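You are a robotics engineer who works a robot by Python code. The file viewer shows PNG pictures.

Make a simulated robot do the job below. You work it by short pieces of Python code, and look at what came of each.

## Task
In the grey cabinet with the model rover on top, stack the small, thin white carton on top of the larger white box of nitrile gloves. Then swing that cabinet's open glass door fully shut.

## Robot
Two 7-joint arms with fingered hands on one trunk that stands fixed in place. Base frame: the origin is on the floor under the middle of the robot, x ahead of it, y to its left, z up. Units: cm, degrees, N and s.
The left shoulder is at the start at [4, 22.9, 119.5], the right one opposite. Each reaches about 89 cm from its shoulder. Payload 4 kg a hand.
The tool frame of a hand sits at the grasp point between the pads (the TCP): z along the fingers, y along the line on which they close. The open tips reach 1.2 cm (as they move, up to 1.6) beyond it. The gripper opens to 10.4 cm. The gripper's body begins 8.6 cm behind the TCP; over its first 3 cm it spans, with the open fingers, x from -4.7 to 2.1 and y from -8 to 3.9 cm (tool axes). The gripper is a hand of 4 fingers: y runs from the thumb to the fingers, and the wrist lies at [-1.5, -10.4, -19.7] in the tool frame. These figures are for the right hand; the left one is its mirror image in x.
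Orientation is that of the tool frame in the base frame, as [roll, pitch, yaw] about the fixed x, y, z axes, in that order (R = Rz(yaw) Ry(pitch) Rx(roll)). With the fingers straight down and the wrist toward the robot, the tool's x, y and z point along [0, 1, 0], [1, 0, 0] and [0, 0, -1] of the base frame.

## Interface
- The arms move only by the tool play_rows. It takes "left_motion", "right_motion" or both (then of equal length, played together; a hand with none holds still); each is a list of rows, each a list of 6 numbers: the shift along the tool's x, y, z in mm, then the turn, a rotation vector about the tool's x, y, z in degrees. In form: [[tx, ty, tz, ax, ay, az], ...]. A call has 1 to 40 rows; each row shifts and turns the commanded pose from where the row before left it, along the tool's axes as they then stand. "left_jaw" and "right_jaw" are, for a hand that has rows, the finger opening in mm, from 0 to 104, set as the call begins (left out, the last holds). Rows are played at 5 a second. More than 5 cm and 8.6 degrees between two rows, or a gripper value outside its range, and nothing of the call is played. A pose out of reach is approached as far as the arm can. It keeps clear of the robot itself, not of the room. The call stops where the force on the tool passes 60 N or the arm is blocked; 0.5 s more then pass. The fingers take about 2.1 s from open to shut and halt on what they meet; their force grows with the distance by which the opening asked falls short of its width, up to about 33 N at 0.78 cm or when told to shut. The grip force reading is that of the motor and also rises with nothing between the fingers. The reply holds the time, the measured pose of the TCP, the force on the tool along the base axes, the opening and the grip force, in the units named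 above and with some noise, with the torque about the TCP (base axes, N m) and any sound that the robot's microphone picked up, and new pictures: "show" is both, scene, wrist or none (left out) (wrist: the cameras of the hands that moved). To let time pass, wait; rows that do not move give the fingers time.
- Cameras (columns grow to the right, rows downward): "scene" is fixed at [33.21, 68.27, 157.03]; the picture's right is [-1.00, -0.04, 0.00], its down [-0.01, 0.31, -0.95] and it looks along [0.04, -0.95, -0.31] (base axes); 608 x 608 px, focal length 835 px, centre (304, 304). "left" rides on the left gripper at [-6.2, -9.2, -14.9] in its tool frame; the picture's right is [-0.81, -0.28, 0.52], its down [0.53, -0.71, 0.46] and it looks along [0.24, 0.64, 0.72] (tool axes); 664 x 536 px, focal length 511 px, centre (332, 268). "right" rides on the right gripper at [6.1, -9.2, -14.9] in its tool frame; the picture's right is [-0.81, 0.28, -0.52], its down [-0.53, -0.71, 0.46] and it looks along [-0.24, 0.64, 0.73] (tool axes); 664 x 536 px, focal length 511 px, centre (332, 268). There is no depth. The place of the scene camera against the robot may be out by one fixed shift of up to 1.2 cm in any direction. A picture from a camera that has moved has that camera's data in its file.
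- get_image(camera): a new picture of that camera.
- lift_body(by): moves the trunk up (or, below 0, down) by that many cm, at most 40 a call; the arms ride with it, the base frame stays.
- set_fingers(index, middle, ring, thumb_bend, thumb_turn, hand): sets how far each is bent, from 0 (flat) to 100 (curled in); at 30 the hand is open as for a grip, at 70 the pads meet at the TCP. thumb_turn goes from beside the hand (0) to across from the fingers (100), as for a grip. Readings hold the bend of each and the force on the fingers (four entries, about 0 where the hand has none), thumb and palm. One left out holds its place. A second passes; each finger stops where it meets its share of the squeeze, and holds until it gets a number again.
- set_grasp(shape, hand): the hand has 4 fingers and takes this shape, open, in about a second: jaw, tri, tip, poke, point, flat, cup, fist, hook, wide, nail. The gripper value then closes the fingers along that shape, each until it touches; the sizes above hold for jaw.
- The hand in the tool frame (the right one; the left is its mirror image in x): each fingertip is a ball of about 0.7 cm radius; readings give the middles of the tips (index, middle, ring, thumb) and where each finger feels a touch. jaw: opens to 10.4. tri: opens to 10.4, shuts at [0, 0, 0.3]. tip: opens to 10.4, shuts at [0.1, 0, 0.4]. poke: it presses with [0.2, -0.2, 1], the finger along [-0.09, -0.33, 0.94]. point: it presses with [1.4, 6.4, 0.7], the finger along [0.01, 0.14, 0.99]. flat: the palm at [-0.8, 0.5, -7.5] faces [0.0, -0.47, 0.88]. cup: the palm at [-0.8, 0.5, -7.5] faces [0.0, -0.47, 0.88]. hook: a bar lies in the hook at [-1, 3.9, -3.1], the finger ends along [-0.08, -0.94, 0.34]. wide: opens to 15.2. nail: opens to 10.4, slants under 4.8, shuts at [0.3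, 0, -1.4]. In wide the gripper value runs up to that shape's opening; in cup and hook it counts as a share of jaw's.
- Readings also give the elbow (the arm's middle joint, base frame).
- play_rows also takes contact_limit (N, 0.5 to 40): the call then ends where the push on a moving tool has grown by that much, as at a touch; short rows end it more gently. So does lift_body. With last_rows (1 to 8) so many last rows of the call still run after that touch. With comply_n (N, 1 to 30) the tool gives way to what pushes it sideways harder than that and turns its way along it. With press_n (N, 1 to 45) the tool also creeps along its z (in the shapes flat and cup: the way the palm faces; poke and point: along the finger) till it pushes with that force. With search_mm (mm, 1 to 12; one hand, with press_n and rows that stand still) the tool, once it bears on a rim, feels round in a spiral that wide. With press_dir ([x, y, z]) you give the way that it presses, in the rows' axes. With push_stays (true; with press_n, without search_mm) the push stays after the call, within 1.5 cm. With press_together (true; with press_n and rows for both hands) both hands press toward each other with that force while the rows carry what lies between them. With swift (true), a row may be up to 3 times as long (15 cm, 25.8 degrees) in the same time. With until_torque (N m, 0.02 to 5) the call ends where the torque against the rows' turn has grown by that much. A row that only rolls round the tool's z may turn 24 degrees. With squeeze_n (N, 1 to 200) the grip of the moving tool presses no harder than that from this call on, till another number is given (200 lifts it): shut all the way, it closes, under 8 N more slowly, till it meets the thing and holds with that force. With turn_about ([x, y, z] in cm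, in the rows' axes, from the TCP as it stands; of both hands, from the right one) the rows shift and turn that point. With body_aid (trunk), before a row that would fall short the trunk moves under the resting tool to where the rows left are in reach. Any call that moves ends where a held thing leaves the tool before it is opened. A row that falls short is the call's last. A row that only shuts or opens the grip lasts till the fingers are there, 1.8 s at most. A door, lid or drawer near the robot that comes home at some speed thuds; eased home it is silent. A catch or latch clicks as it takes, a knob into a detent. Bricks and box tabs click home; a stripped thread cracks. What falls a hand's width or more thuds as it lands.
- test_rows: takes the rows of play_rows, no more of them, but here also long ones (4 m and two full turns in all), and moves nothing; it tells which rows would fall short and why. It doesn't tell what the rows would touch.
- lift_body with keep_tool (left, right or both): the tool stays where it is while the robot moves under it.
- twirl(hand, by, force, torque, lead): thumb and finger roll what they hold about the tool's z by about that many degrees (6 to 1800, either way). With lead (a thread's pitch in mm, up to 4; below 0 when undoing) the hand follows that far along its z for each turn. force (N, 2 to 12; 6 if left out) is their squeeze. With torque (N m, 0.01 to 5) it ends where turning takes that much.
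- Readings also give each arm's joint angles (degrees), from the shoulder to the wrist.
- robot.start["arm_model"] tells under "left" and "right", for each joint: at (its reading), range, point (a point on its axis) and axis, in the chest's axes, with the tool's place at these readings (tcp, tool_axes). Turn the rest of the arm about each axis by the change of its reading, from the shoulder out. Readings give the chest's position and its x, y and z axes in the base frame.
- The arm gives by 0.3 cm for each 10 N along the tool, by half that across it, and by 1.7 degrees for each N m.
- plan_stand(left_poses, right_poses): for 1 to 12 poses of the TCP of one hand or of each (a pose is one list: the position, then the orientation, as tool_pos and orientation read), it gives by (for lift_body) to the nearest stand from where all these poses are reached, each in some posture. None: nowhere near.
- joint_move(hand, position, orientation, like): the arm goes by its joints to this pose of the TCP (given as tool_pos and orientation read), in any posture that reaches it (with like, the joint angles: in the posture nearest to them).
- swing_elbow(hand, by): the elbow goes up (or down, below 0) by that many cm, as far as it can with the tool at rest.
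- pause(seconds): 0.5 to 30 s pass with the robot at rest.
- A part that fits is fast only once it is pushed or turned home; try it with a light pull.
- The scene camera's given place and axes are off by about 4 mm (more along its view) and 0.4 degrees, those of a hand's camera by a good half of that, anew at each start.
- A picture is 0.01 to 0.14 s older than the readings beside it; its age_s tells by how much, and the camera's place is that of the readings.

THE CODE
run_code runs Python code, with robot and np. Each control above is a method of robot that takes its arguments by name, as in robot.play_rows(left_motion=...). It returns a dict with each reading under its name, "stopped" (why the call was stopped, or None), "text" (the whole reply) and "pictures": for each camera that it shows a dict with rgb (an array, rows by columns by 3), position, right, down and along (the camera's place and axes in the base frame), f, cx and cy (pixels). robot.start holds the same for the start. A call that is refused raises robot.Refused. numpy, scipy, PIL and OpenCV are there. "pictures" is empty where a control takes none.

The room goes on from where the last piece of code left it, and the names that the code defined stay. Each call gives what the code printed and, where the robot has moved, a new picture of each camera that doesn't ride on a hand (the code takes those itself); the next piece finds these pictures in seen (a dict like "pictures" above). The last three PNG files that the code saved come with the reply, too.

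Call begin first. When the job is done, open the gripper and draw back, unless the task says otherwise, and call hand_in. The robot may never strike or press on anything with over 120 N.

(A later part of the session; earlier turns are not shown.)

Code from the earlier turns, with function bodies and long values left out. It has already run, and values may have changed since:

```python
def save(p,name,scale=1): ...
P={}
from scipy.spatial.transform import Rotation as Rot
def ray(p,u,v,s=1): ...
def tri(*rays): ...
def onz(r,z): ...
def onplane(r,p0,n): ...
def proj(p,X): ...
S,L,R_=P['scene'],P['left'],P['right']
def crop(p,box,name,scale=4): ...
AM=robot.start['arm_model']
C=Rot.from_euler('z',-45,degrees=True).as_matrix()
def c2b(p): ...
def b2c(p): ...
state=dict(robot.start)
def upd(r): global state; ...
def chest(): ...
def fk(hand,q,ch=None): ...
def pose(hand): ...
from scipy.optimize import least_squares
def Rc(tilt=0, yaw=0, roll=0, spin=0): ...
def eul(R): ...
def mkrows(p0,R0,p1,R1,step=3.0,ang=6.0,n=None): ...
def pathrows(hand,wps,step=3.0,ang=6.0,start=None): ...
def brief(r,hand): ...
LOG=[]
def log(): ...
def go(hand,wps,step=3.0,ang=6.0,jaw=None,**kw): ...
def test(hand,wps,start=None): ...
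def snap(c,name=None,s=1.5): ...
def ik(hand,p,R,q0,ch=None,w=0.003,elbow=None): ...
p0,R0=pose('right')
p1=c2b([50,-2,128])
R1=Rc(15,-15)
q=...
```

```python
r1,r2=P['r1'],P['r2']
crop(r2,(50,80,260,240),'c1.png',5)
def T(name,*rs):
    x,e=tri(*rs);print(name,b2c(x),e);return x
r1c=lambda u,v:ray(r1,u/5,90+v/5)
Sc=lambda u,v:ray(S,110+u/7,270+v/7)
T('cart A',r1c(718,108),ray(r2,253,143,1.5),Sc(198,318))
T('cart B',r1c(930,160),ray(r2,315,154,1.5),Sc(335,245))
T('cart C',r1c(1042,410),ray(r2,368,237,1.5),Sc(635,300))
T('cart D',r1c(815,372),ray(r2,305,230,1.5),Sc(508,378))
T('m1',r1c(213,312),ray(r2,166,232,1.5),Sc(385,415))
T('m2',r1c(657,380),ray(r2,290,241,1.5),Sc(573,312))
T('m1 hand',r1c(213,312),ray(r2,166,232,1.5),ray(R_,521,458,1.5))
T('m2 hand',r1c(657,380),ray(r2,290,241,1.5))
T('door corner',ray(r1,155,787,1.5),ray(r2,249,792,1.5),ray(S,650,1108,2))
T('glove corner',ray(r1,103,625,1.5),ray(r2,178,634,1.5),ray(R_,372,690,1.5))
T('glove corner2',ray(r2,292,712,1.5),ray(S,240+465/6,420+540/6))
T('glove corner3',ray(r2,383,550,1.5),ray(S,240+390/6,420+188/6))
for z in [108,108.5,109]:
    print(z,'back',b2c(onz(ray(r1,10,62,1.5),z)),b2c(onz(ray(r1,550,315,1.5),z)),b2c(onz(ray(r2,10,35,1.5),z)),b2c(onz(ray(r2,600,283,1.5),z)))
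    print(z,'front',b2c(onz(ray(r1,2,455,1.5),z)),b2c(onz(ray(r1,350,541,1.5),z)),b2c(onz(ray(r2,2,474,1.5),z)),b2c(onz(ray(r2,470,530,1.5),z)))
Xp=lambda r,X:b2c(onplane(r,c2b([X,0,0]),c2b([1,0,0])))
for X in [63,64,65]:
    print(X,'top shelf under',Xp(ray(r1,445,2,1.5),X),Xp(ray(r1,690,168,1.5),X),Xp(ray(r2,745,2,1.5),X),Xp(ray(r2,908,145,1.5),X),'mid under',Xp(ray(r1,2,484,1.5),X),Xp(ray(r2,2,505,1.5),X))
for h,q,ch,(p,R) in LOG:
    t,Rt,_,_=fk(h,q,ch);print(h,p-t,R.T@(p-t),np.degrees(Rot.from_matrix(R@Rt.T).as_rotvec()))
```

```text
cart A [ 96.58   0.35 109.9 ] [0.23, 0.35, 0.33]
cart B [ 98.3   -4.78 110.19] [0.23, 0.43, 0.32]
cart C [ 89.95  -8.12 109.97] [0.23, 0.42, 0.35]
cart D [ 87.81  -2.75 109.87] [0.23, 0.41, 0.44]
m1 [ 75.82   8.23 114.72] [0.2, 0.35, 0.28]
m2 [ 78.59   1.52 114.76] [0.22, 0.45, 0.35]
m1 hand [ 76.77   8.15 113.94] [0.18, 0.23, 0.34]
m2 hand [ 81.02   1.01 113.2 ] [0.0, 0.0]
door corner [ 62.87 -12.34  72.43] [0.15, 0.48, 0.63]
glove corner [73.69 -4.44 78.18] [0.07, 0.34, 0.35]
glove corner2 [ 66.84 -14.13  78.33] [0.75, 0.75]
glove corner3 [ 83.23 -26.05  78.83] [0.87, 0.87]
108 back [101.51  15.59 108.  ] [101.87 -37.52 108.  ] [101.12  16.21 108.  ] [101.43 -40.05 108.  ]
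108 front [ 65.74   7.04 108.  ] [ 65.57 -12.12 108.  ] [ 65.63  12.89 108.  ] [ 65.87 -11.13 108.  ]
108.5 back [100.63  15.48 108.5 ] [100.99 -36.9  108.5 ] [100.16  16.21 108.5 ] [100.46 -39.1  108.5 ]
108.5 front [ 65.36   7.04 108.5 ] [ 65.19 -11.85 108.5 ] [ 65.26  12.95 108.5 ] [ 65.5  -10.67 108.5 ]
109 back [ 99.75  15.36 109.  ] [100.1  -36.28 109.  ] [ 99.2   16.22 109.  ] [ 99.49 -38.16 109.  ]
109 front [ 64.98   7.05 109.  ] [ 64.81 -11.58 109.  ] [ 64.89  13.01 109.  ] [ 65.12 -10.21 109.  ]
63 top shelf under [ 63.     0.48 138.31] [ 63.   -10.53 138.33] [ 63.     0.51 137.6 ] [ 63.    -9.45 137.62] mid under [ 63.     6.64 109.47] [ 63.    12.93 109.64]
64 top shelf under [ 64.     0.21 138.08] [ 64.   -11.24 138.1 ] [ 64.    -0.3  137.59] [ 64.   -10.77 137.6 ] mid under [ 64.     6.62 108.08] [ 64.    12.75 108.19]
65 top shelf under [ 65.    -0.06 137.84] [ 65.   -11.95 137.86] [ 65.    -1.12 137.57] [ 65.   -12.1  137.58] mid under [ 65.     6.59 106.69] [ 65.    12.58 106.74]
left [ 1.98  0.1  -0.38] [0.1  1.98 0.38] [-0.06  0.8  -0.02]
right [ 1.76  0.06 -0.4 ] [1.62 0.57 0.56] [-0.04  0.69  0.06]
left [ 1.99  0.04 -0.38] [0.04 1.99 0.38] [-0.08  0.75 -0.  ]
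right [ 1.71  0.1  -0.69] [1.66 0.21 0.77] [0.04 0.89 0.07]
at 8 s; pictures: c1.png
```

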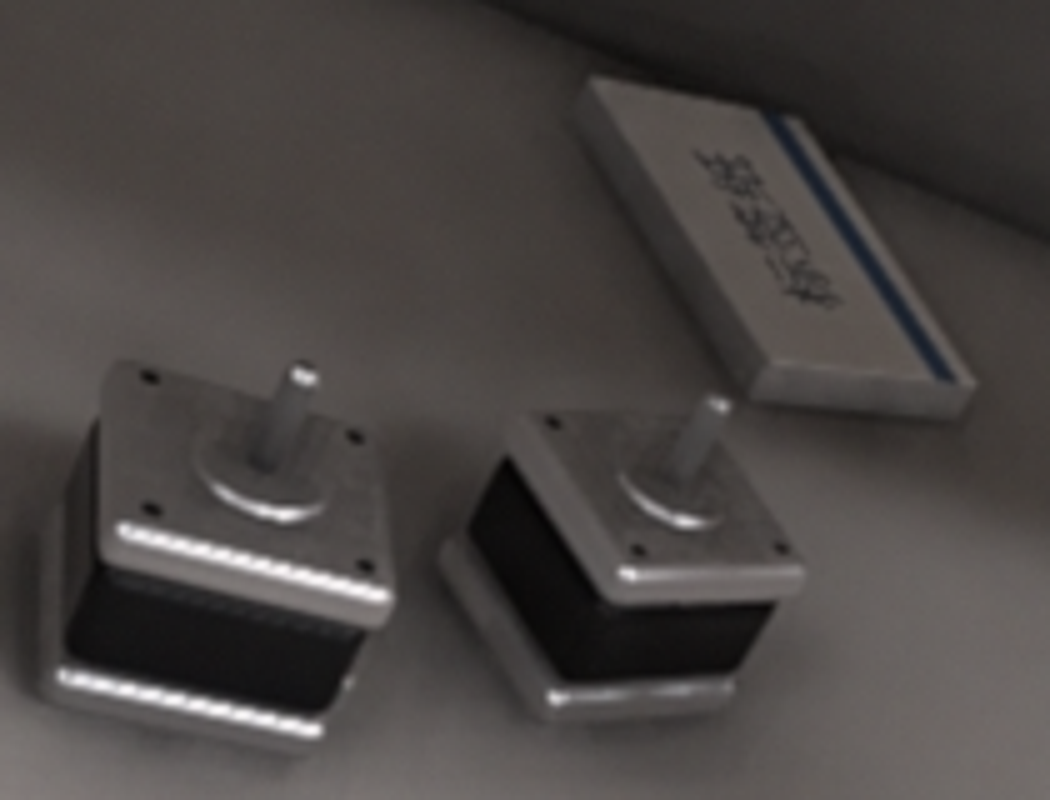

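```python
fk0=fk
SAG=Rot.from_euler('y',0.0132).as_matrix()
def fk(hand,q,ch=None):
    t,Rt,pts,ax=fk0(hand,q,ch)
    return SAG@t,SAG@Rt,pts@SAG.T,ax@SAG.T
def Rb(tilt=0,yaw=0,roll=0,spin=0): return Rc(tilt,yaw+45,roll,spin)
def sim(hand,wps,n=4,q=None,start=None,ch=None,frame=lambda x:x):
    q=np.array(state[hand+'_joint angles']) if q is None else q
    p0,R0=start or pose(hand)
    for p1,R1 in wps:
        p1=np.array(p1,float)
        for s in np.linspace(0,1,n+1)[1:]:
            Rs=R0@Rot.from_rotvec(s*Rot.from_matrix(R0.T@R1).as_rotvec()).as_matrix()
            q,e=ik(hand,p0+s*(p1-p0),Rs,q,ch);pts=fk(hand,q,ch)[2]
            print(np.round(q),round(e,2),'el',frame(pts[3]),'wr',frame(pts[5]))
        p0,R0=p1,R1
    return q
w=[([26,0,147],Rb(0,0)),([26,20,150],Rb(20,0)),([30,40,150],Rb(45,20))]
test('left',w);sim('left',w)
print('door',T('h1',ray(S,420,672,2),ray(L,527,456,1.5)))
for z in [72,73]:
    print(onz(ray(L,790,738,1.5),z))
for uv in [(385,30),(480,30),(517,30),(412,672),(490,717),(526,712)]:
    print(uv,onplane(ray(S,*uv,2),[0,7,0],[0,1,0]))
```

```text
every row is in reach
left fingertips at the last pose, as now bent (base frame): [[34.1, 40.9, 153.9], [33.7, 42.5, 153.9], [32.9, 44.0, 154.2], [26.1, 38.6, 145.7]]
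[ 150.   14.  -71.   85.  112. -115.   80.] 0.0 el [ 21.94  28.34 149.39] wr [ 19.62   1.2  165.6 ]
[ 152.   14.  -71.   85.  114. -115.   80.] 0.0 el [ 20.93  28.49 149.9 ] wr [ 18.26   1.3  165.97]
[ 154.   14.  -72.   85.  116. -115.   81.] 0.0 el [ 19.88  28.62 150.38] wr [ 16.91   1.4  166.35]
[ 156.   15.  -72.   85.  118. -115.   81.] 0.0 el [ 18.8   28.74 150.84] wr [ 15.56   1.5  166.72]
[ 158.   23.  -72.   91.  116. -115.   78.] 0.0 el [ 17.48  33.42 150.14] wr [ 13.88   6.5  166.49]
[ 159.   30.  -72.   97.  114. -115.   75.] 0.0 el [ 15.96  37.82 148.83] wr [ 12.29  11.5  166.11]
[ 161.   38.  -72.  101.  111. -115.   70.] 0.0 el [ 14.43  41.87 146.94] wr [ 10.81  16.5  165.59]
[ 162.   46.  -71.  103.  108. -115.   64.] 0.0 el [ 13.07  45.45 144.52] wr [  9.44  21.5  164.96]
[ 164.   52.  -73.  108.  101. -115.   60.] 0.0 el [ 11.6   48.3  142.07] wr [  8.87  24.74 163.09]
[ 164.   59.  -74.  112.   93. -115.   55.] 0.0 el [ 10.62  50.79 139.21] wr [  8.67  27.9  161.05]
[ 164.   65.  -75.  116.   85. -113.   51.] 0.0 el [  9.74  52.94 135.99] wr [  8.85  31.01 158.85]
[ 163.   72.  -77.  119.   75. -110.   46.] 0.0 el [  8.91  54.72 132.48] wr [  9.44  34.11 156.56]
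h1 [ 29.23  32.79 132.26] [0.33, 0.33]
door [ 43.85   2.52 132.26]
[40.15  6.69 72.  ]
[39.95  6.54 73.  ]
(385, 30) [ 43.76   7.   158.01]
(480, 30) [ 40.43   7.   158.01]
(517, 30) [ 39.13   7.   158.01]
(412, 672) [ 43.69   7.   134.13]
(490, 717) [ 40.65   7.   132.28]
(526, 712) [ 39.21   7.   132.52]
at 8 s; pictures: scene
```

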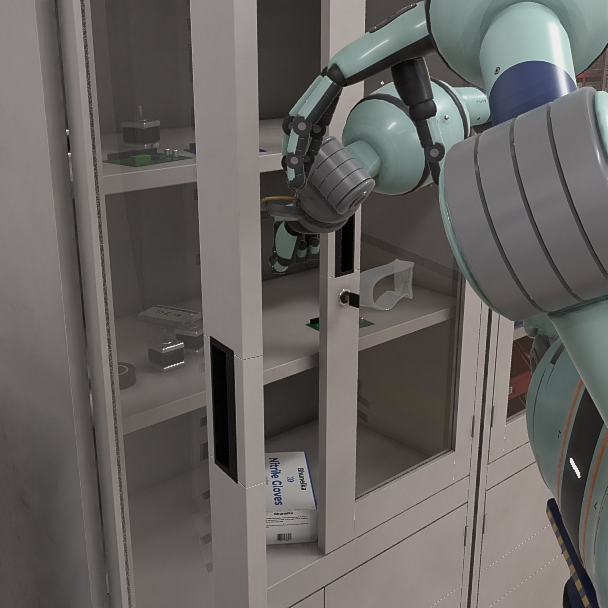

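```python
r=go('left',[([26,0,146],Rb(0,0))],step=2)
r=go('left',[([25,22,148],Rb(15,10))])
snap('left','l1')
```

```text
t 9.7 stopped None | cab [ 18.31  18.29 146.13] base [ 25.88  -0.01 146.13] ori [-179.9, 0.0, 90.1] F [-0.2, 0.7, 0.8] open 10.37 gf 0.2
   q [156.4, 15.3, -72.7, 87.1, 119.0, -113.9, 82.5] elbow cab [ -8.67  32.63 151.08] chest [1.59, -0.04, 119.45] ff [0.0, 0.1, 0.0, 0.0, 0.1, 0.0]
    ["left joints allow a turn about the tool's z of: [150.0, -20.0]"]
t 11.9 stopped None | cab [  2.35  33.15 147.7 ] base [ 25.1   21.78 147.7 ] ori [164.9, 0.0, 99.6] F [0.4, -0.6, -0.1] open 10.37 gf 0.0
   q [171.2, 47.0, -84.6, 105.1, 113.4, -116.2, 68.4] elbow cab [-27.06  37.91 144.95] chest [1.56, -0.09, 119.47] ff [0.1, 0.0, 0.0, 0.0, 0.0, 0.0]
    ["left joints allow a turn about the tool's z of: [130.0, 0.0]"]
at 12 s; pictures: scene, l1.png
```

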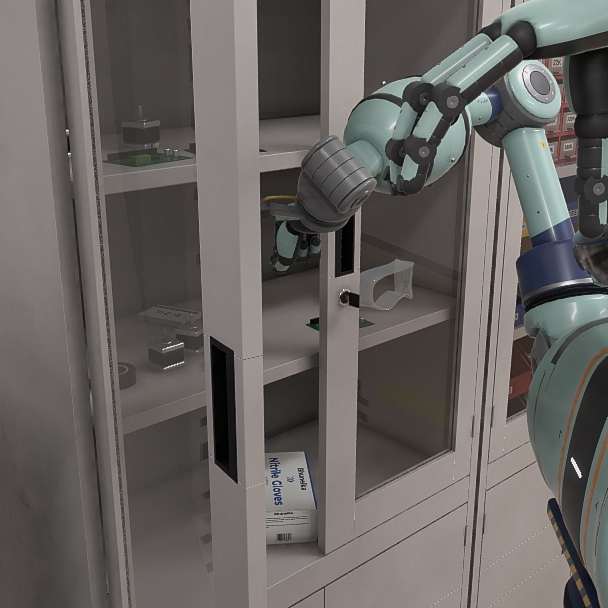

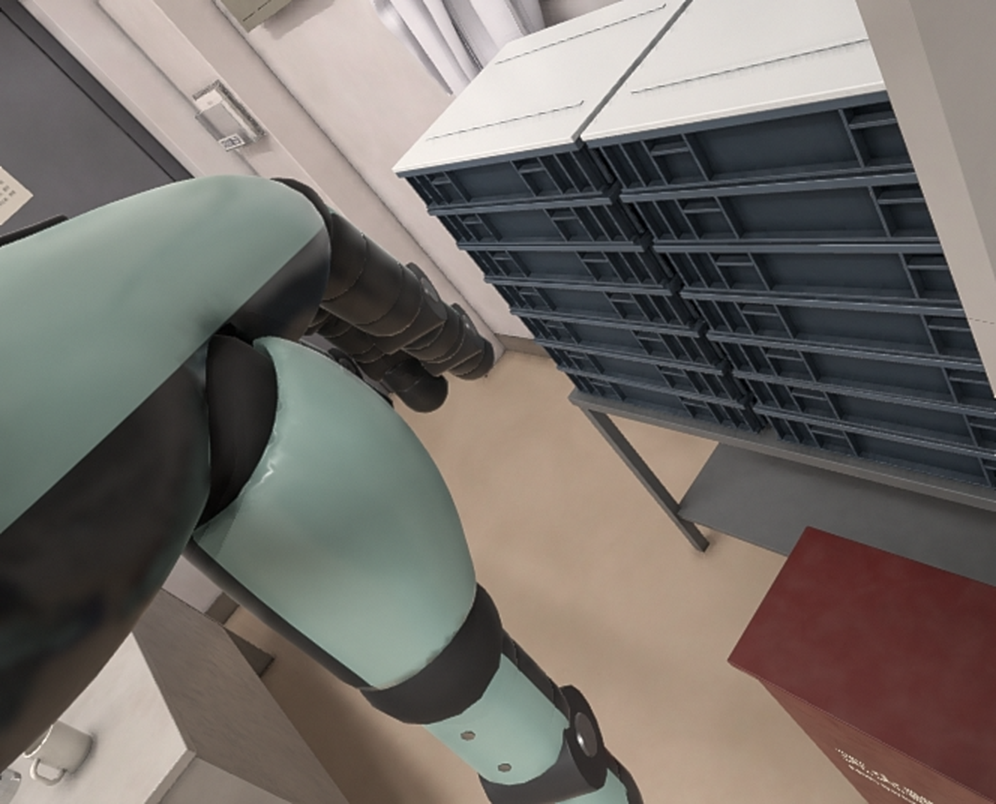

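```python
l1=P['l1']
for z in [70,80,90]: print('table',onz(ray(l1,193,752,1.5),z),onz(ray(l1,133,635,1.5),z))
T('red corner',ray(l1,728,660,1.5),ray(L,500,582,1.5))
print(tri(ray(l1,397,172,1.5),ray(L,140,60,1.5)),tri(ray(l1,580,137,1.5),ray(L,237,148,1.5)))
for z in [40,60]: print('red',onz(ray(l1,728,660,1.5),z),onz(ray(l1,808,527,1.5),z))
print('leg',onz(ray(l1,703,550,1.5),0))
w=[([28,35,140],Rb(45,10)),([35,42,120],Rb(60,10))]
test('left',w);sim('left',w)
rng=np.random.default_rng(0)
def sols(hand,p,R,ch=None,N=30,elbow=None):
    rg=np.array(AM[hand]['range']);out=[]
    for i in range(N):
        q,e=ik(hand,np.array(p,float),R,rng.uniform(rg[:,0],rg[:,1]),ch,w=0.0005,elbow=elbow)
        if e<0.2: out.append(q)
    return out
for q in sols('left',[35,42,115],Rb(60,10),N=14): print(np.round(q),fk('left',q)[2][3])
```

```text
table [ 83.26 150.14  70.  ] [124.61 192.37  70.  ]
table [ 75.5  134.97  80.  ] [112.25 172.49  80.  ]
table [ 67.75 119.79  90.  ] [ 99.9  152.62  90.  ]
red corner [ 32.99 117.19   8.53] [2.44, 2.44]
(array([-463.11, -171.23,  289.44]), [8.77, 8.77]) (array([123.73,  29.3 , 118.44]), [0.52, 0.52])
red [84.71 49.45 40.  ] [104.56  29.28  40.  ]
red [72.84 43.49 60.  ] [89.38 26.68 60.  ]
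leg [139.75  60.92   0.  ]
left hand would fall short: row 2 (row 2: joint 4 at its end (1 is at the shoulder); short by 19.2 cm and 13.0 degrees; the last pose is in reach with the trunk moved by -20.0 cm; with body_aid the robot looks for a place from which the rows are in reach)
left fingertips at the last pose, as now bent (base frame): [[38.0, 42.2, 125.0], [37.9, 43.9, 125.1], [37.3, 45.5, 125.4], [32.1, 41.7, 114.9]]
[ 170.   55.  -82.  115.  107. -114.   68.] 0.0 el [  9.3   49.3  141.37] wr [  8.6   23.66 159.98]
[ 170.   64.  -81.  124.  102. -111.   65.] 0.0 el [  8.55  52.35 137.18] wr [  7.66  26.64 155.69]
[ 169.   73.  -80.  132.   95. -108.   61.] 0.0 el [  7.61  54.94 132.07] wr [  7.02  29.68 151.2 ]
[ 169.   84.  -80.  139.   89. -102.   56.] 0.0 el [  6.4   56.78 125.87] wr [  6.73  32.77 146.56]
[170.  95. -87. 144.  84. -96.  50.] 1.95 el [  5.37  57.39 119.39] wr [  8.42  35.65 142.24]
[170. 108. -93. 144.  79. -87.  38.] 5.12 el [  4.29  56.5  111.78] wr [ 10.6   40.42 138.35]
[ 170.  126. -102.  144.   74.  -75.   21.] 6.87 el [  2.88  52.57 102.05] wr [ 12.71  45.2  131.27]
[ 161.  143. -109.  144.   70.  -53.    5.] 6.6 el [-2.31 45.66 94.73] wr [ 14.49  47.47 121.54]
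at 12 s; pictures: scene
```

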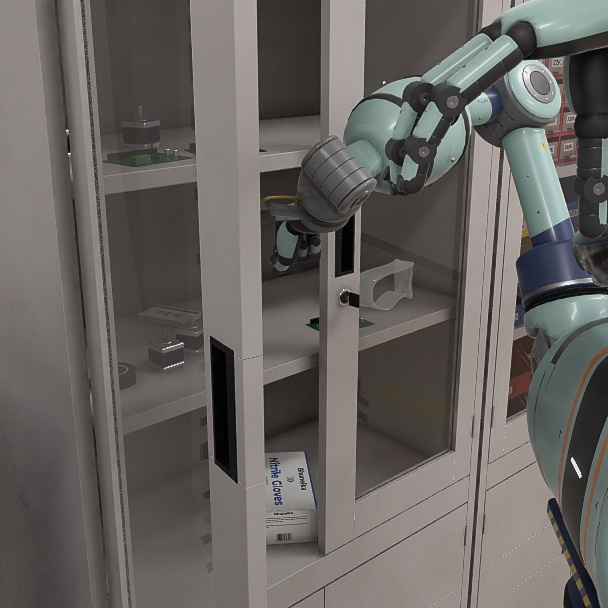

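```python
w=[([30,38,158],Rb(45,-10)),([34,40,172],Rb(55,-55))]
test('left',w);sim('left',w)
```

```text
left hand would fall short: row 2 (row 2: the arm is stretched; short by 1.9 cm and 6.0 degrees; the last pose is in reach with the trunk moved by 10.0 cm; with body_aid the robot looks for a place from which the rows are in reach)
left fingertips at the last pose, as now bent (base frame): [[35.4, 37.0, 176.7], [36.8, 37.8, 176.8], [38.1, 39.0, 177.1], [31.9, 42.9, 167.2]]
[ 170.   53.  -82.  105.  106. -113.   58.] 0.0 el [  9.43  48.64 142.13] wr [  9.03  26.14 164.46]
[ 169.   59.  -80.  102.  101. -108.   47.] 0.0 el [  9.12  50.85 139.39] wr [  8.64  31.72 164.65]
[ 168.   64.  -78.   99.   98. -101.   36.] 0.0 el [  8.91  52.53 136.81] wr [  8.7   37.41 164.67]
[166.  68. -77.  94.  97. -93.  24.] 0.0 el [  8.86  53.69 134.66] wr [  9.25  43.18 164.56]
[163.  65. -74.  81. 105. -88.  14.] 0.0 el [ 10.05  52.91 135.88] wr [ 11.44  47.78 167.12]
[159.  60. -71.  66. 113. -88.   2.] 0.0 el [ 11.78  51.28 138.08] wr [ 14.44  52.05 169.65]
[158.  51. -67.  44. 120. -92. -11.] 0.0 el [ 13.72  47.9  141.82] wr [ 18.17  55.83 172.18]
[ 161.   37.  -63.   11.  122. -101.  -27.] 1.61 el [ 14.07  41.26 147.44] wr [ 21.85  58.15 173.11]
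at 12 s; pictures: scene
```

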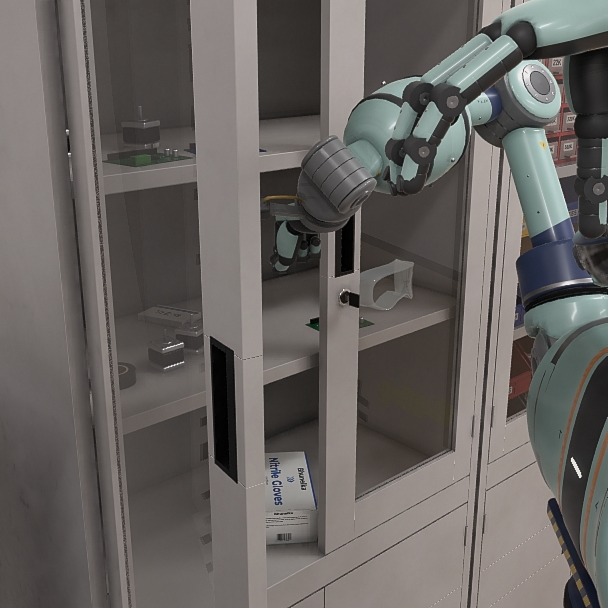

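```python
w=[([28,32,158],Rb(40,-10)),([28,28,172],Rb(55,-55))]
test('left',w)
r=go('left',w,step=3,ang=6)
snap('left','l2')
```

```text
every row is in reach
left fingertips at the last pose, as now bent (base frame): [[29.4, 24.9, 176.7], [30.9, 25.8, 176.8], [32.1, 27.0, 177.1], [26.0, 30.8, 167.2]]
t 15.3 stopped None | cab [ -0.18  39.53 172.18] base [ 27.82  28.08 172.18] ori [124.7, 0.2, 35.4] F [-0.4, 0.0, 0.7] open 10.37 gf 0.0
   q [151.8, 44.8, -49.7, 54.8, 117.1, -87.8, 3.8] elbow cab [-22.1   42.45 143.43] chest [1.53, -0.01, 119.42] ff [0.0, 0.0, 0.0, 0.0, 0.0, 0.1]
    ["left joints allow a turn about the tool's z of: [30.0, -80.0]"]
at 15 s; pictures: scene, l2.png
```

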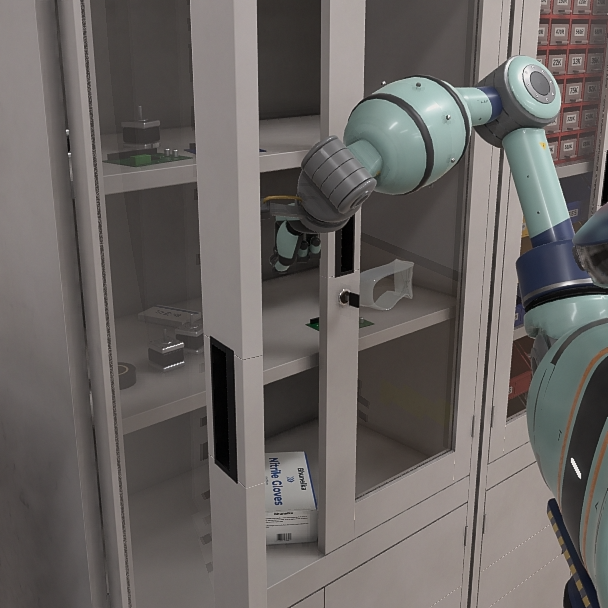

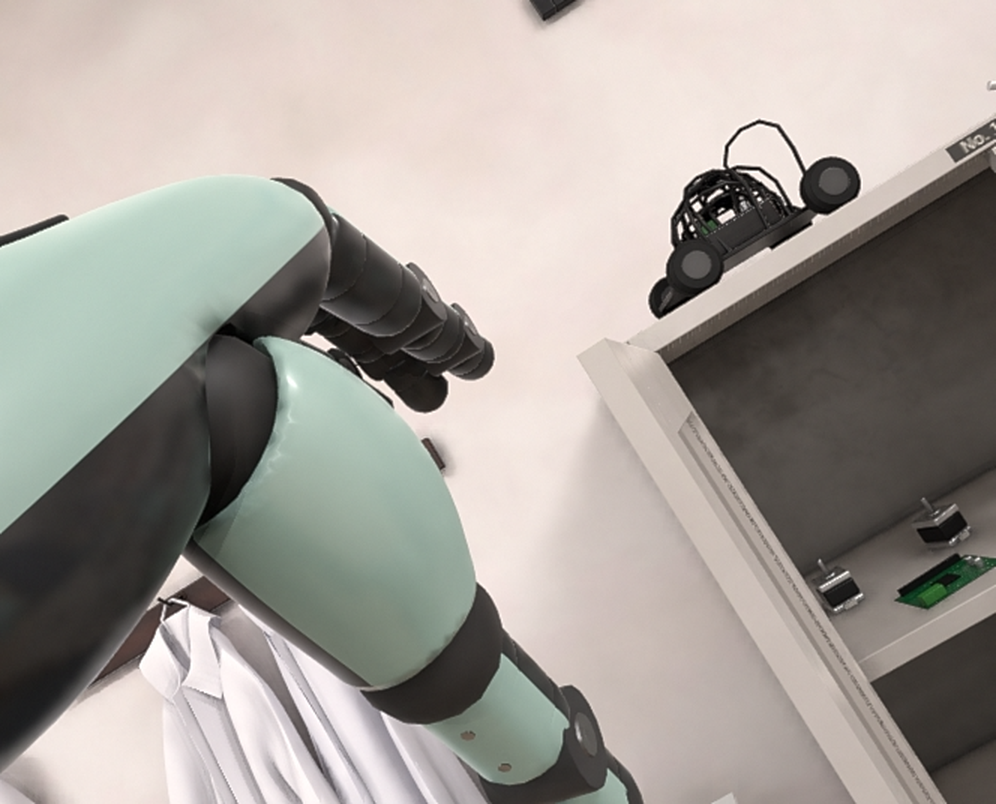

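```python
w=[([22,20,156],Rb(22,-62))]
test('left',w);sim('left',w)
r=go('left',w,step=3,ang=6)
snap('left','l3')
```

```text
every row is in reach
left fingertips at the last pose, as now bent (base frame): [[24.0, 15.1, 157.8], [25.6, 15.8, 157.7], [27.1, 16.6, 158.1], [19.5, 25.0, 153.5]]
[150.  46. -50.  62. 121. -92.   8.] 0.0 el [ 16.78  46.21 142.32] wr [ 15.67  44.82 173.96]
[149.  47. -50.  69. 125. -96.  11.] 0.0 el [ 17.14  46.67 141.65] wr [ 15.36  42.21 172.98]
[147.  48. -51.  76. 129. -99.  15.] 0.0 el [ 17.59  46.91 141.16] wr [ 15.25  39.18 171.8 ]
[ 146.   48.  -52.   83.  133. -101.   19.] 0.0 el [ 18.14  46.91 140.84] wr [ 15.3   35.77 170.37]
t 17.3 stopped None | cab [  1.26  29.94 155.98] base [ 22.06  20.28 155.98] ori [158.2, -0.2, 27.7] F [0.7, -0.1, -0.2] open 10.37 gf 0.1
   q [145.7, 48.0, -51.1, 82.8, 133.3, -101.3, 18.4] elbow cab [-21.49  44.87 141.13] chest [1.58, -0.03, 119.44] ff [0.0, 0.0, 0.1, 0.0, 0.0, 0.0]
    ["left joints allow a turn about the tool's z of: [70.0, -70.0]"]
at 17 s; pictures: scene, l3.png
```

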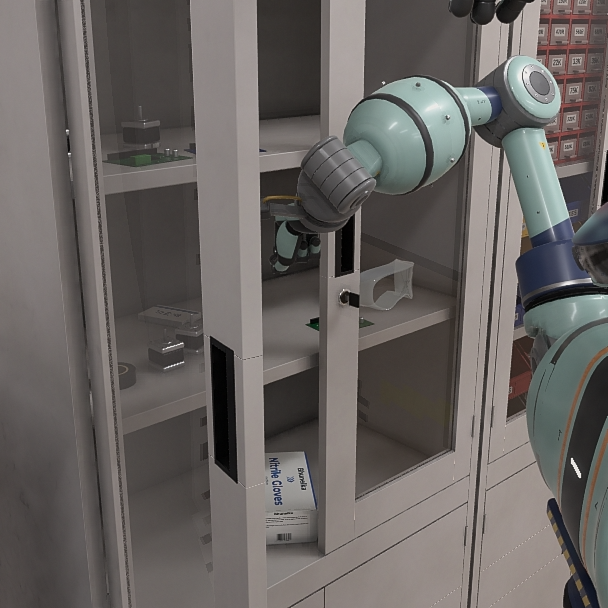

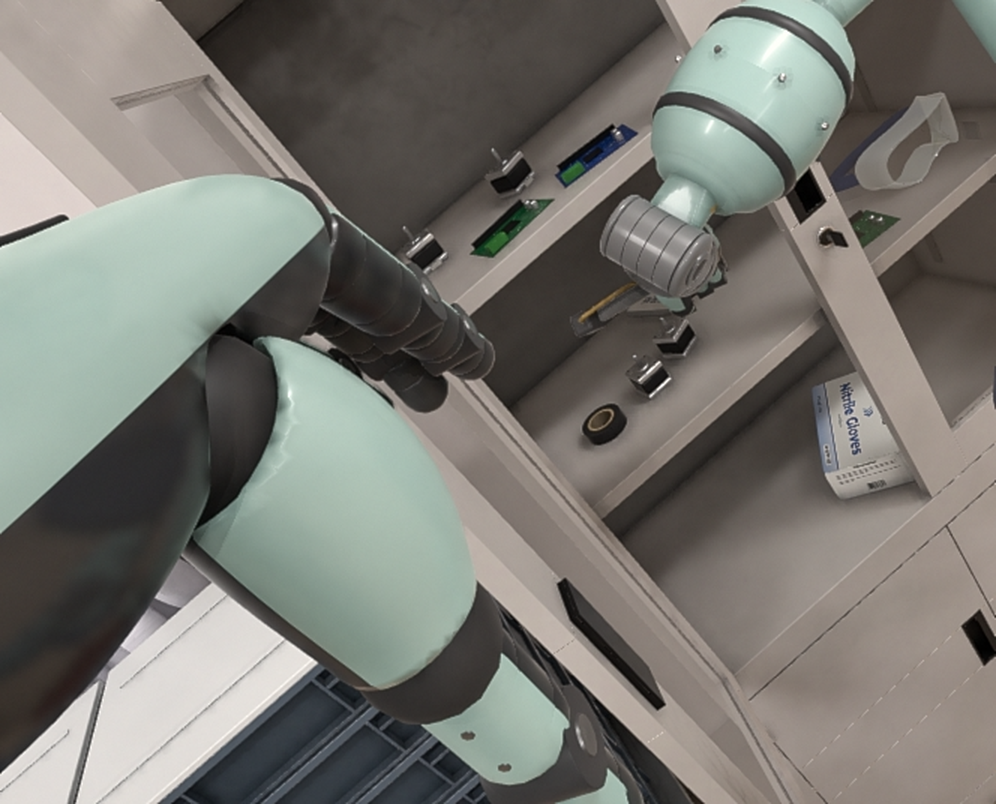

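```python
l3=P['l3'];S2=robot.get_image(camera='scene')['pictures']['scene']
T('door corner',ray(l3,931,497,1.5),ray(r1,155,787,1.5),ray(r2,249,792,1.5))
T('door corner+S',ray(l3,931,497,1.5),ray(S,650,1108,2))
T('key',ray(l3,841,240,1.5),ray(S,708,600,2))
T('m1',ray(l3,640,356,1.5),r1c(213,312),ray(r2,166,232,1.5),ray(R_,521,458,1.5))
T('m2',ray(l3,668,320,1.5),r1c(657,380),ray(r2,290,241,1.5))
T('glove corner',ray(l3,826,472,1.5),ray(r1,103,625,1.5),ray(r2,178,634,1.5),ray(R_,372,690,1.5))
T('glove bottom',ray(l3,839,499,1.5),ray(r1,84,657,1.5),ray(r2,153,670,1.5))
T('mid shelf left',ray(l3,592,507,1.5),ray(R_,312,306,1.5))
print(b2c(onz(ray(l3,811,385,1.5),78.3)))
for sh in ['tip','tri','nail']:
    r=upd(robot.set_grasp(shape=sh,hand='right'))
    print(sh,state['right_bend'],state['right_fingertips'],state['right_opening'])
```

```text
door corner [ 63.33 -12.53  71.65] [0.32, 0.09, 0.26]
door corner+S [ 62.07 -12.27  73.07] [0.14, 0.14]
key [ 60.07 -16.26 117.57] [0.07, 0.07]
m1 [ 75.86   7.88 114.64] [0.79, 0.26, 0.68, 0.14]
m2 [ 80.54   0.66 113.39] [0.92, 0.42, 0.5]
glove corner [73.13 -4.51 79.2 ] [0.74, 0.19, 0.62, 0.27]
glove bottom [73.5  -4.55 72.66] [0.37, 0.08, 0.35]
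mid shelf left [ 64.13  26.01 110.06] [0.53, 0.53]
[ 91.45 -18.25  78.3 ]
tip [32.0, 94.0, 95.0, 33.0, 96.0] [[0.19, 5.61, 0.22], [-0.85, -0.51, -4.8], [-2.53, -0.73, -5.69], [0.33, -5.64, 0.25]] 9.61
tri [30.0, 34.0, 95.0, 33.0, 97.0] [[0.82, 5.85, 0.33], [-0.85, 5.33, 0.49], [-2.53, -0.73, -5.69], [-0.08, -5.88, 0.24]] 9.56
nail [30.0, 91.0, 95.0, 30.0, 97.0] [[-0.03, 5.79, 0.25], [-0.88, -0.31, -4.28], [-2.53, -0.73, -5.69], [-0.08, -5.88, 0.24]] 10.39
at 20 s; pictures: scene
```

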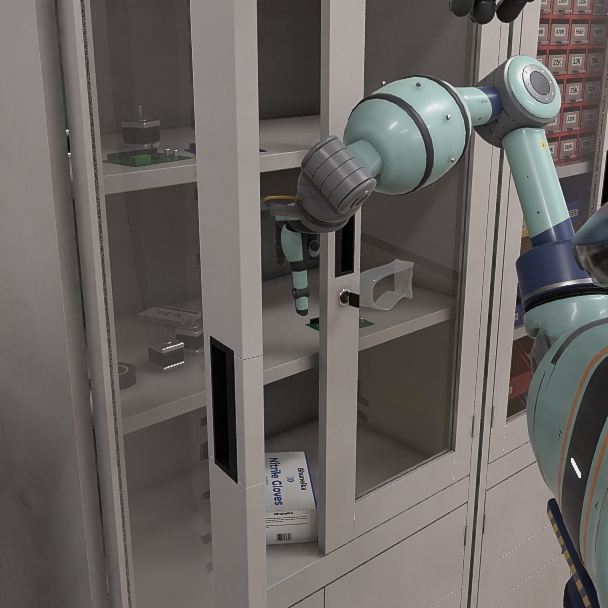

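```python
BOX={'rdoor':([62.3,-60,72],[65,-12.2,180]),'low':([62.3,-60,0],[101,27,72.6]),'mid':([64.5,-50,106.3],[101,27,109]),
'top':([64,-50,137.5],[101,27,141]),'back':([100.3,-60,0],[105,27,180]),'lwall':([62.3,25,0],[101,30,180]),'ldoor':([23,26.5,72],[63,35,180]),
'key':([58.5,-17.5,116],[63,-15,119.5]),'m1':([73.3,5.3,108],[78.7,10.7,112.8]),'m1s':([75,7,108],[77,9,115]),'m2':([76.2,-1.8,108],[82.2,4.2,112.8]),'m2s':([78,0,108],[80.5,2.2,115]),'tape':([72,13,108],[78.5,19.5,111.2])}
def spheres(hand,q,ch=None):
    t,R,pts,ax=fk(hand,q,ch)
    sh,el,wr=pts[1],pts[3],pts[5]
    f=(el-wr)/np.linalg.norm(el-wr)
    s=[('ua',sh+(el-sh)*k,4.2) for k in(.5,.75)]+[('el',el,6)]+[('fa',wr+f*d,r) for d,r in[(7,3.5),(13,7),(15.5,7.6),(18,7),(25,3.5)]]+[('wr',wr,5.8)]
    m=1 if hand=='right' else -1
    for n,p,r in[('h',[-1.5,-6.5,-14.5],4.3),('h',[-1.3,-2,-11],3.8),('h',[-1.2,2,-8],3.5),('th',[0,-5,-8],2.6),('cam',[6.3,-9.8,-15.6],2.8)]:
        s.append((n,t+R@(np.array(p)*[m,1,1]),r))
    return s
def clear(hand,q,ch=None,skip=()):
    out=[]
    for n,p,r in spheres(hand,q,ch):
        p=b2c(p)
        for k,(lo,hi) in BOX.items():
            if k in skip:continue
            d=np.linalg.norm(np.maximum(0,np.maximum(np.array(lo)-p,p-np.array(hi))))-r
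            out.append((round(float(d),1),n,k))
    out.sort();res=[];seen_=set()
    for o in out:
        if (o[1],o[2]) not in seen_: seen_.add((o[1],o[2]));res.append(o)
    return res[:3]
def chz(z):
    cp,cR=chest();cp=cp.copy();cp[2]=z;return cp,cR
def elbow_at(hand,p,R,phi,ch=None):
    # phi: 0 down, 90 right (outward for right arm), 180 up, -90 left
    m=1 if hand=='right' else -1
    sh=fk(hand,AM[hand]['at'],ch)[2][1];wr=p+R@np.array([-1.5*m,-10.45,-19.7])
    d=np.linalg.norm(wr-sh);n=(wr-sh)/d
    a=(34.6**2-31.7**2+d*d)/(2*d);rr=np.sqrt(max(34.6**2-a*a,0))
    dn=np.array([0,0,-1.])-n*(-n[2]);dn/=np.linalg.norm(dn);rt=np.cross(dn,n)*m
    return sh+a*n+rr*(np.cos(np.radians(phi))*dn+np.sin(np.radians(phi))*rt),d
def ikphi(hand,p,R,phi,q0,ch=None):
    el,d=elbow_at(hand,p,R,phi,ch)
    rg=np.array(AM[hand]['range']);q0=np.clip(q0,rg[:,0]+.5,rg[:,1]-.5)
    def f(q):
        t,Rt,pts,ax=fk(hand,q,ch)
        return list(t-p)+list(30*Rot.from_matrix(Rt.T@R).as_rotvec())+list(0.1*(pts[3]-el))
    s=least_squares(f,q0,bounds=(rg[:,0],rg[:,1]),max_nfev=60)
    return s.x,np.linalg.norm(s.fun[:6]),np.linalg.norm(s.fun[6:])*10,d
pp=c2b([93.2,-3.8,109.6]);Rp=Rc(28,20,spin=90)
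for q in sols('right',pp,Rp,N=12): print(np.round(q),b2c(fk('right',q)[2][3]),clear('right',q))
print(state['right_joint angles'])
```

```text
[121.  17. 141.  53. 164. -42. 106.] [ 49.     0.16 133.88] [(-0.1, 'fa', 'top'), (3.0, 'h', 'm2s'), (3.6, 'h', 'mid')]
[ 117.   52. -130.   53.   69.  -78.  126.] [ 53.55 -15.45 127.82] [(-2.5, 'fa', 'rdoor'), (2.7, 'el', 'rdoor'), (2.9, 'fa', 'top')]
[  72.   21.   29.   53.  127.   85. -105.] [ 51.57   0.07 111.88] [(2.1, 'fa', 'mid'), (3.0, 'fa', 'm1'), (3.0, 'h', 'm2s')]
[113.   9. 120.  53.  20.  42. -92.] [ 48.34   4.36 130.58] [(1.5, 'fa', 'top'), (3.0, 'h', 'm2s'), (3.6, 'h', 'mid')]
[ 82.  10.  56.  53. -81. -71.  69.] [ 49.84   5.14 116.04] [(3.0, 'h', 'm2s'), (3.6, 'h', 'mid'), (3.9, 'fa', 'm1s')]
[ 68.  33.   4.  53. -26. -94.  85.] [ 53.14  -5.94 111.17] [(1.7, 'fa', 'mid'), (2.9, 'fa', 'rdoor'), (3.0, 'h', 'm2s')]
[  91.    6.   75.   53. -101.  -61.   69.] [ 48.91   6.92 120.3 ] [(3.0, 'h', 'm2s'), (3.6, 'h', 'mid'), (3.9, 'h', 'm2')]
[ 72.  47. -29.  53.   5. -97. 101.] [ 54.33 -12.17 114.12] [(-0.7, 'fa', 'rdoor'), (-0.6, 'el', 'key'), (2.0, 'el', 'rdoor')]
[121.  17. 141.  53. 164. -42. 106.] [ 49.     0.16 133.88] [(-0.1, 'fa', 'top'), (3.0, 'h', 'm2s'), (3.6, 'h', 'mid')]
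[-7.8, 144.8, 36.6, 123.0, -78.7, 104.0, -58.3]
at 20 s; pictures: none, as the robot has not moved
```

```python
def phi_of(hand,q,ch=None):
    m=1 if hand=='right' else -1
    pts=fk(hand,q,ch)[2];sh,el,wr=pts[1],pts[3],pts[5];n=(wr-sh)/np.linalg.norm(wr-sh)
    dn=np.array([0,0,-1.])-n*(-n[2]);dn/=np.linalg.norm(dn);rt=np.cross(dn,n)*m
    return np.degrees(np.arctan2((el-sh)@rt,(el-sh)@dn))
q=np.array(state['right_joint angles']);print('phi now',phi_of('right',q), b2c(elbow_at('right',*pose('right'),90)[0]))
qB=np.array([82,10,56,53,99,71,-111.])
for th in [18,22,26]:
  for cz in [119.4,127]:
    for phi in [-60,-30,0,20]:
        q,e,ee,d=ikphi('right',pp,Rc(th,20,spin=90),phi,qB,chz(cz))
        print(th,cz,phi,np.round(q),round(e,1),round(ee,1),round(d,1),clear('right',q,chz(cz)))
print('place')
pl=c2b([78.5,-15.2,79.6])
for hd in [0,-20,-36]:
  for cz in [88,98]:
    for phi in [-60,-30,0,30,60]:
        q,e,ee,d=ikphi('right',pl,Rc(22,hd,spin=90),phi,qB,chz(cz))
        print(hd,cz,phi,np.round(q),round(e,1),round(ee,1),round(d,1),clear('right',q,chz(cz)))
```

```text
phi now 135.91021256367813 [ 51.99 -15.92 132.47]
18 119.4 -60 [  90.   17.   59.   34.   88.   77. -106.] 0.0 0.1 64.9 [(3.8, 'wr', 'top'), (4.3, 'h', 'mid'), (4.9, 'fa', 'm1s')]
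18 119.4 -30 [  84.   23.   33.   34.  116.   86. -105.] 0.0 0.1 64.9 [(3.8, 'wr', 'top'), (4.3, 'fa', 'm1s'), (4.3, 'h', 'mid')]
18 119.4 0 [ 81.  30.   5.  34. 145.  93. -99.] 0.0 0.1 64.9 [(3.8, 'wr', 'top'), (4.2, 'fa', 'm2s'), (4.3, 'h', 'mid')]
18 119.4 20 [ 81.  36. -14.  34. 164.  95. -93.] 0.0 0.1 64.9 [(3.4, 'fa', 'rdoor'), (3.8, 'wr', 'top'), (4.0, 'el', 'key')]
18 127 -60 [  82.   15.   63.   39.   90.   71. -106.] 0.0 0.0 64.3 [(3.8, 'wr', 'top'), (4.2, 'fa', 'top'), (4.3, 'h', 'mid')]
18 127 -30 [  75.   21.   37.   39.  117.   81. -103.] 0.0 0.0 64.3 [(3.8, 'wr', 'top'), (4.3, 'h', 'mid'), (5.0, 'h', 'm2s')]
18 127 0 [ 70.  29.  10.  39. 145.  89. -96.] 0.0 0.0 64.3 [(3.8, 'wr', 'top'), (4.3, 'h', 'mid'), (4.4, 'fa', 'rdoor')]
18 127 20 [ 70.  36.  -8.  39. 164.  92. -90.] 0.0 0.0 64.3 [(3.0, 'fa', 'rdoor'), (3.7, 'el', 'key'), (3.8, 'wr', 'top')]
22 119.4 -60 [  87.   13.   60.   43.   90.   74. -109.] 0.0 0.0 63.6 [(4.1, 'h', 'mid'), (4.2, 'h', 'm2s'), (4.4, 'fa', 'm1s')]
22 119.4 -30 [  79.   20.   34.   43.  118.   85. -106.] 0.0 0.0 63.6 [(3.6, 'fa', 'm1s'), (3.7, 'fa', 'm1'), (4.1, 'h', 'mid')]
22 119.4 0 [ 75.  30.   8.  43. 145.  93. -99.] 0.0 0.0 63.6 [(3.7, 'fa', 'm2s'), (3.8, 'fa', 'm1'), (3.9, 'fa', 'mid')]
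22 119.4 20 [ 75.  37. -10.  43. 164.  96. -92.] 0.0 0.1 63.6 [(2.5, 'fa', 'rdoor'), (3.2, 'el', 'key'), (3.7, 'el', 'rdoor')]
22 127 -60 [  80.   11.   64.   47.   92.   68. -108.] 0.0 0.0 63.0 [(4.1, 'h', 'mid'), (4.2, 'h', 'm2s'), (4.4, 'wr', 'top')]
22 127 -30 [  71.   18.   38.   47.  119.   80. -104.] 0.0 0.0 63.0 [(4.1, 'h', 'mid'), (4.2, 'h', 'm2s'), (4.4, 'wr', 'top')]
22 127 0 [ 66.  29.  13.  47. 145.  89. -96.] 0.0 0.0 63.0 [(4.1, 'fa', 'rdoor'), (4.1, 'h', 'mid'), (4.2, 'h', 'm2s')]
22 127 20 [ 65.  36.  -5.  47. 164.  92. -89.] 0.0 0.0 63.0 [(2.2, 'fa', 'rdoor'), (3.1, 'el', 'key'), (4.1, 'h', 'mid')]
26 119.4 -60 [  85.   10.   61.   50.   93.   70. -111.] 0.0 0.0 62.3 [(3.4, 'h', 'm2s'), (3.8, 'h', 'mid'), (4.2, 'fa', 'm1s')]
26 119.4 -30 [  76.   18.   36.   50.  119.   83. -107.] 0.0 0.0 62.3 [(3.2, 'fa', 'mid'), (3.3, 'fa', 'm1'), (3.4, 'fa', 'm1s')]
26 119.4 0 [ 71.  30.  10.  50. 146.  93. -98.] 0.0 0.0 62.3 [(2.4, 'fa', 'mid'), (3.4, 'fa', 'm1'), (3.4, 'h', 'm2s')]
26 119.4 20 [ 71.  37.  -8.  50. 164.  96. -91.] 0.0 0.1 62.3 [(1.9, 'fa', 'rdoor'), (2.7, 'fa', 'mid'), (3.2, 'el', 'key')]
26 127 -60 [  78.    9.   64.   53.   95.   65. -109.] 0.0 0.0 61.8 [(3.4, 'h', 'm2s'), (3.8, 'h', 'mid'), (4.2, 'h', 'm2')]
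26 127 -30 [  68.   17.   39.   53.  120.   78. -105.] 0.0 0.0 61.8 [(3.4, 'h', 'm2s'), (3.8, 'h', 'mid'), (4.2, 'h', 'm2')]
26 127 0 [ 62.  28.  15.  53. 146.  88. -95.] 0.0 0.0 61.8 [(3.4, 'h', 'm2s'), (3.8, 'fa', 'rdoor'), (3.8, 'h', 'mid')]
26 127 20 [ 61.  36.  -3.  53. 164.  92. -87.] 0.0 0.0 61.8 [(1.5, 'fa', 'rdoor'), (2.8, 'el', 'key'), (3.4, 'h', 'm2s')]
place
0 88 -60 [  79.   -0.   60.   89.   86.   80. -123.] 0.0 0.0 51.3 [(3.0, 'wr', 'rdoor'), (3.2, 'h', 'rdoor'), (3.2, 'wr', 'mid')]
0 88 -30 [  64.   13.   39.   89.  107.  102. -121.] 0.0 0.0 51.3 [(3.0, 'wr', 'rdoor'), (3.2, 'h', 'rdoor'), (3.2, 'wr', 'mid')]
0 88 0 [  56.   24.   27.   89.  122.  115. -114.] 0.0 3.7 51.3 [(0.5, 'fa', 'rdoor'), (3.0, 'wr', 'rdoor'), (3.2, 'h', 'rdoor')]
0 88 30 [  56.   24.   27.   89.  123.  115. -114.] 0.2 14.2 51.3 [(0.3, 'fa', 'rdoor'), (3.0, 'wr', 'rdoor'), (3.2, 'wr', 'mid')]
0 88 60 [  56.   24.   27.   89.  123.  115. -114.] 0.3 23.8 51.3 [(0.2, 'fa', 'rdoor'), (3.0, 'wr', 'rdoor'), (3.2, 'wr', 'mid')]
0 98 -60 [  70.   -3.   67.   92.   92.   74. -119.] 0.0 0.0 50.4 [(3.0, 'wr', 'rdoor'), (3.2, 'h', 'rdoor'), (3.2, 'wr', 'mid')]
0 98 -30 [  53.    8.   45.   92.  112.   96. -114.] 0.0 0.0 50.4 [(3.0, 'wr', 'rdoor'), (3.2, 'h', 'rdoor'), (3.2, 'wr', 'mid')]
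0 98 0 [  40.   25.   27.   92.  135.  114. -101.] 0.0 0.0 50.4 [(-0.7, 'fa', 'rdoor'), (3.0, 'wr', 'rdoor'), (3.2, 'h', 'rdoor')]
0 98 30 [  40.   26.   26.   92.  138.  115. -100.] 0.2 10.2 50.4 [(-1.1, 'fa', 'rdoor'), (3.0, 'wr', 'rdoor'), (3.2, 'wr', 'mid')]
0 98 60 [  39.   27.   26.   91.  138.  115. -100.] 0.3 20.5 50.4 [(-1.3, 'fa', 'rdoor'), (3.0, 'wr', 'rdoor'), (3.3, 'h', 'rdoor')]
-20 88 -60 [ 82.   3.  60.  76.  74.  90. -98.] 0.0 0.0 55.7 [(3.2, 'wr', 'mid'), (5.2, 'wr', 'm2'), (5.4, 'h', 'rdoor')]
-20 88 -30 [  68.   15.   38.   76.   97.  109. -100.] 0.0 0.0 55.7 [(3.2, 'wr', 'mid'), (4.4, 'fa', 'rdoor'), (5.2, 'wr', 'm2')]
-20 88 0 [ 65.  20.  31.  76. 105. 115. -99.] 0.1 6.1 55.7 [(3.0, 'fa', 'rdoor'), (3.2, 'wr', 'mid'), (5.2, 'wr', 'm2')]
-20 88 30 [ 65.  20.  31.  76. 105. 115. -98.] 0.2 15.0 55.7 [(2.9, 'fa', 'rdoor'), (3.2, 'wr', 'mid'), (5.2, 'wr', 'm2')]
-20 88 60 [ 65.  20.  31.  76. 105. 115. -98.] 0.2 22.8 55.7 [(2.9, 'fa', 'rdoor'), (3.2, 'wr', 'mid'), (5.1, 'wr', 'm2')]
-20 98 -60 [ 72.   1.  66.  79.  79.  84. -93.] 0.0 0.0 54.8 [(3.2, 'wr', 'mid'), (5.2, 'wr', 'm2'), (5.4, 'h', 'rdoor')]
-20 98 -30 [ 58.  11.  44.  79. 102. 103. -93.] 0.0 0.0 54.8 [(3.2, 'wr', 'mid'), (4.5, 'fa', 'rdoor'), (5.2, 'wr', 'm2')]
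-20 98 0 [ 50.  20.  31.  79. 118. 115. -89.] 0.0 3.7 54.8 [(1.7, 'fa', 'rdoor'), (3.2, 'wr', 'mid'), (5.2, 'wr', 'm2')]
-20 98 30 [ 50.  20.  31.  79. 118. 115. -88.] 0.2 13.0 54.8 [(1.6, 'fa', 'rdoor'), (3.2, 'wr', 'mid'), (5.2, 'wr', 'm2')]
-20 98 60 [ 50.  21.  30.  79. 118. 115. -88.] 0.2 21.5 54.8 [(1.5, 'fa', 'rdoor'), (3.2, 'wr', 'mid'), (5.1, 'wr', 'm2')]
-36 88 -60 [ 84.   8.  60.  63.  69. 101. -80.] 0.0 0.0 59.5 [(3.2, 'wr', 'mid'), (4.9, 'wr', 'm2'), (5.0, 'wr', 'm2s')]
-36 88 -30 [ 74.  17.  39.  63.  91. 115. -83.] 0.0 0.7 59.5 [(3.2, 'wr', 'mid'), (4.5, 'fa', 'rdoor'), (4.9, 'wr', 'm2')]
-36 88 0 [ 74.  17.  39.  63.  91. 115. -83.] 0.1 8.2 59.5 [(3.2, 'wr', 'mid'), (4.4, 'fa', 'rdoor'), (4.9, 'wr', 'm2')]
-36 88 30 [ 74.  17.  39.  63.  91. 115. -82.] 0.2 15.1 59.5 [(3.2, 'wr', 'mid'), (4.3, 'fa', 'rdoor'), (4.9, 'wr', 'm2')]
-36 88 60 [ 74.  17.  39.  62.  91. 115. -82.] 0.2 21.0 59.5 [(3.1, 'wr', 'mid'), (4.3, 'fa', 'rdoor'), (4.8, 'wr', 'm2')]
-36 98 -60 [ 75.   6.  66.  66.  74.  95. -75.] 0.0 0.0 58.6 [(3.2, 'wr', 'mid'), (4.9, 'wr', 'm2'), (5.0, 'fa', 'mid')]
-36 98 -30 [ 62.  15.  42.  66.  99. 112. -76.] 0.0 0.0 58.6 [(3.2, 'wr', 'mid'), (4.2, 'fa', 'rdoor'), (4.9, 'wr', 'm2')]
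-36 98 0 [ 60.  18.  38.  66. 104. 115. -75.] 0.1 6.4 58.6 [(3.2, 'wr', 'mid'), (3.5, 'fa', 'rdoor'), (4.9, 'wr', 'm2')]
-36 98 30 [ 60.  18.  38.  66. 104. 115. -75.] 0.1 13.9 58.6 [(3.2, 'wr', 'mid'), (3.4, 'fa', 'rdoor'), (4.9, 'wr', 'm2')]
-36 98 60 [ 60.  18.  38.  66. 104. 115. -75.] 0.2 20.5 58.6 [(3.2, 'wr', 'mid'), (3.4, 'fa', 'rdoor'), (4.9, 'wr', 'm2')]
at 20 s; pictures: none, as the robot has not moved
```

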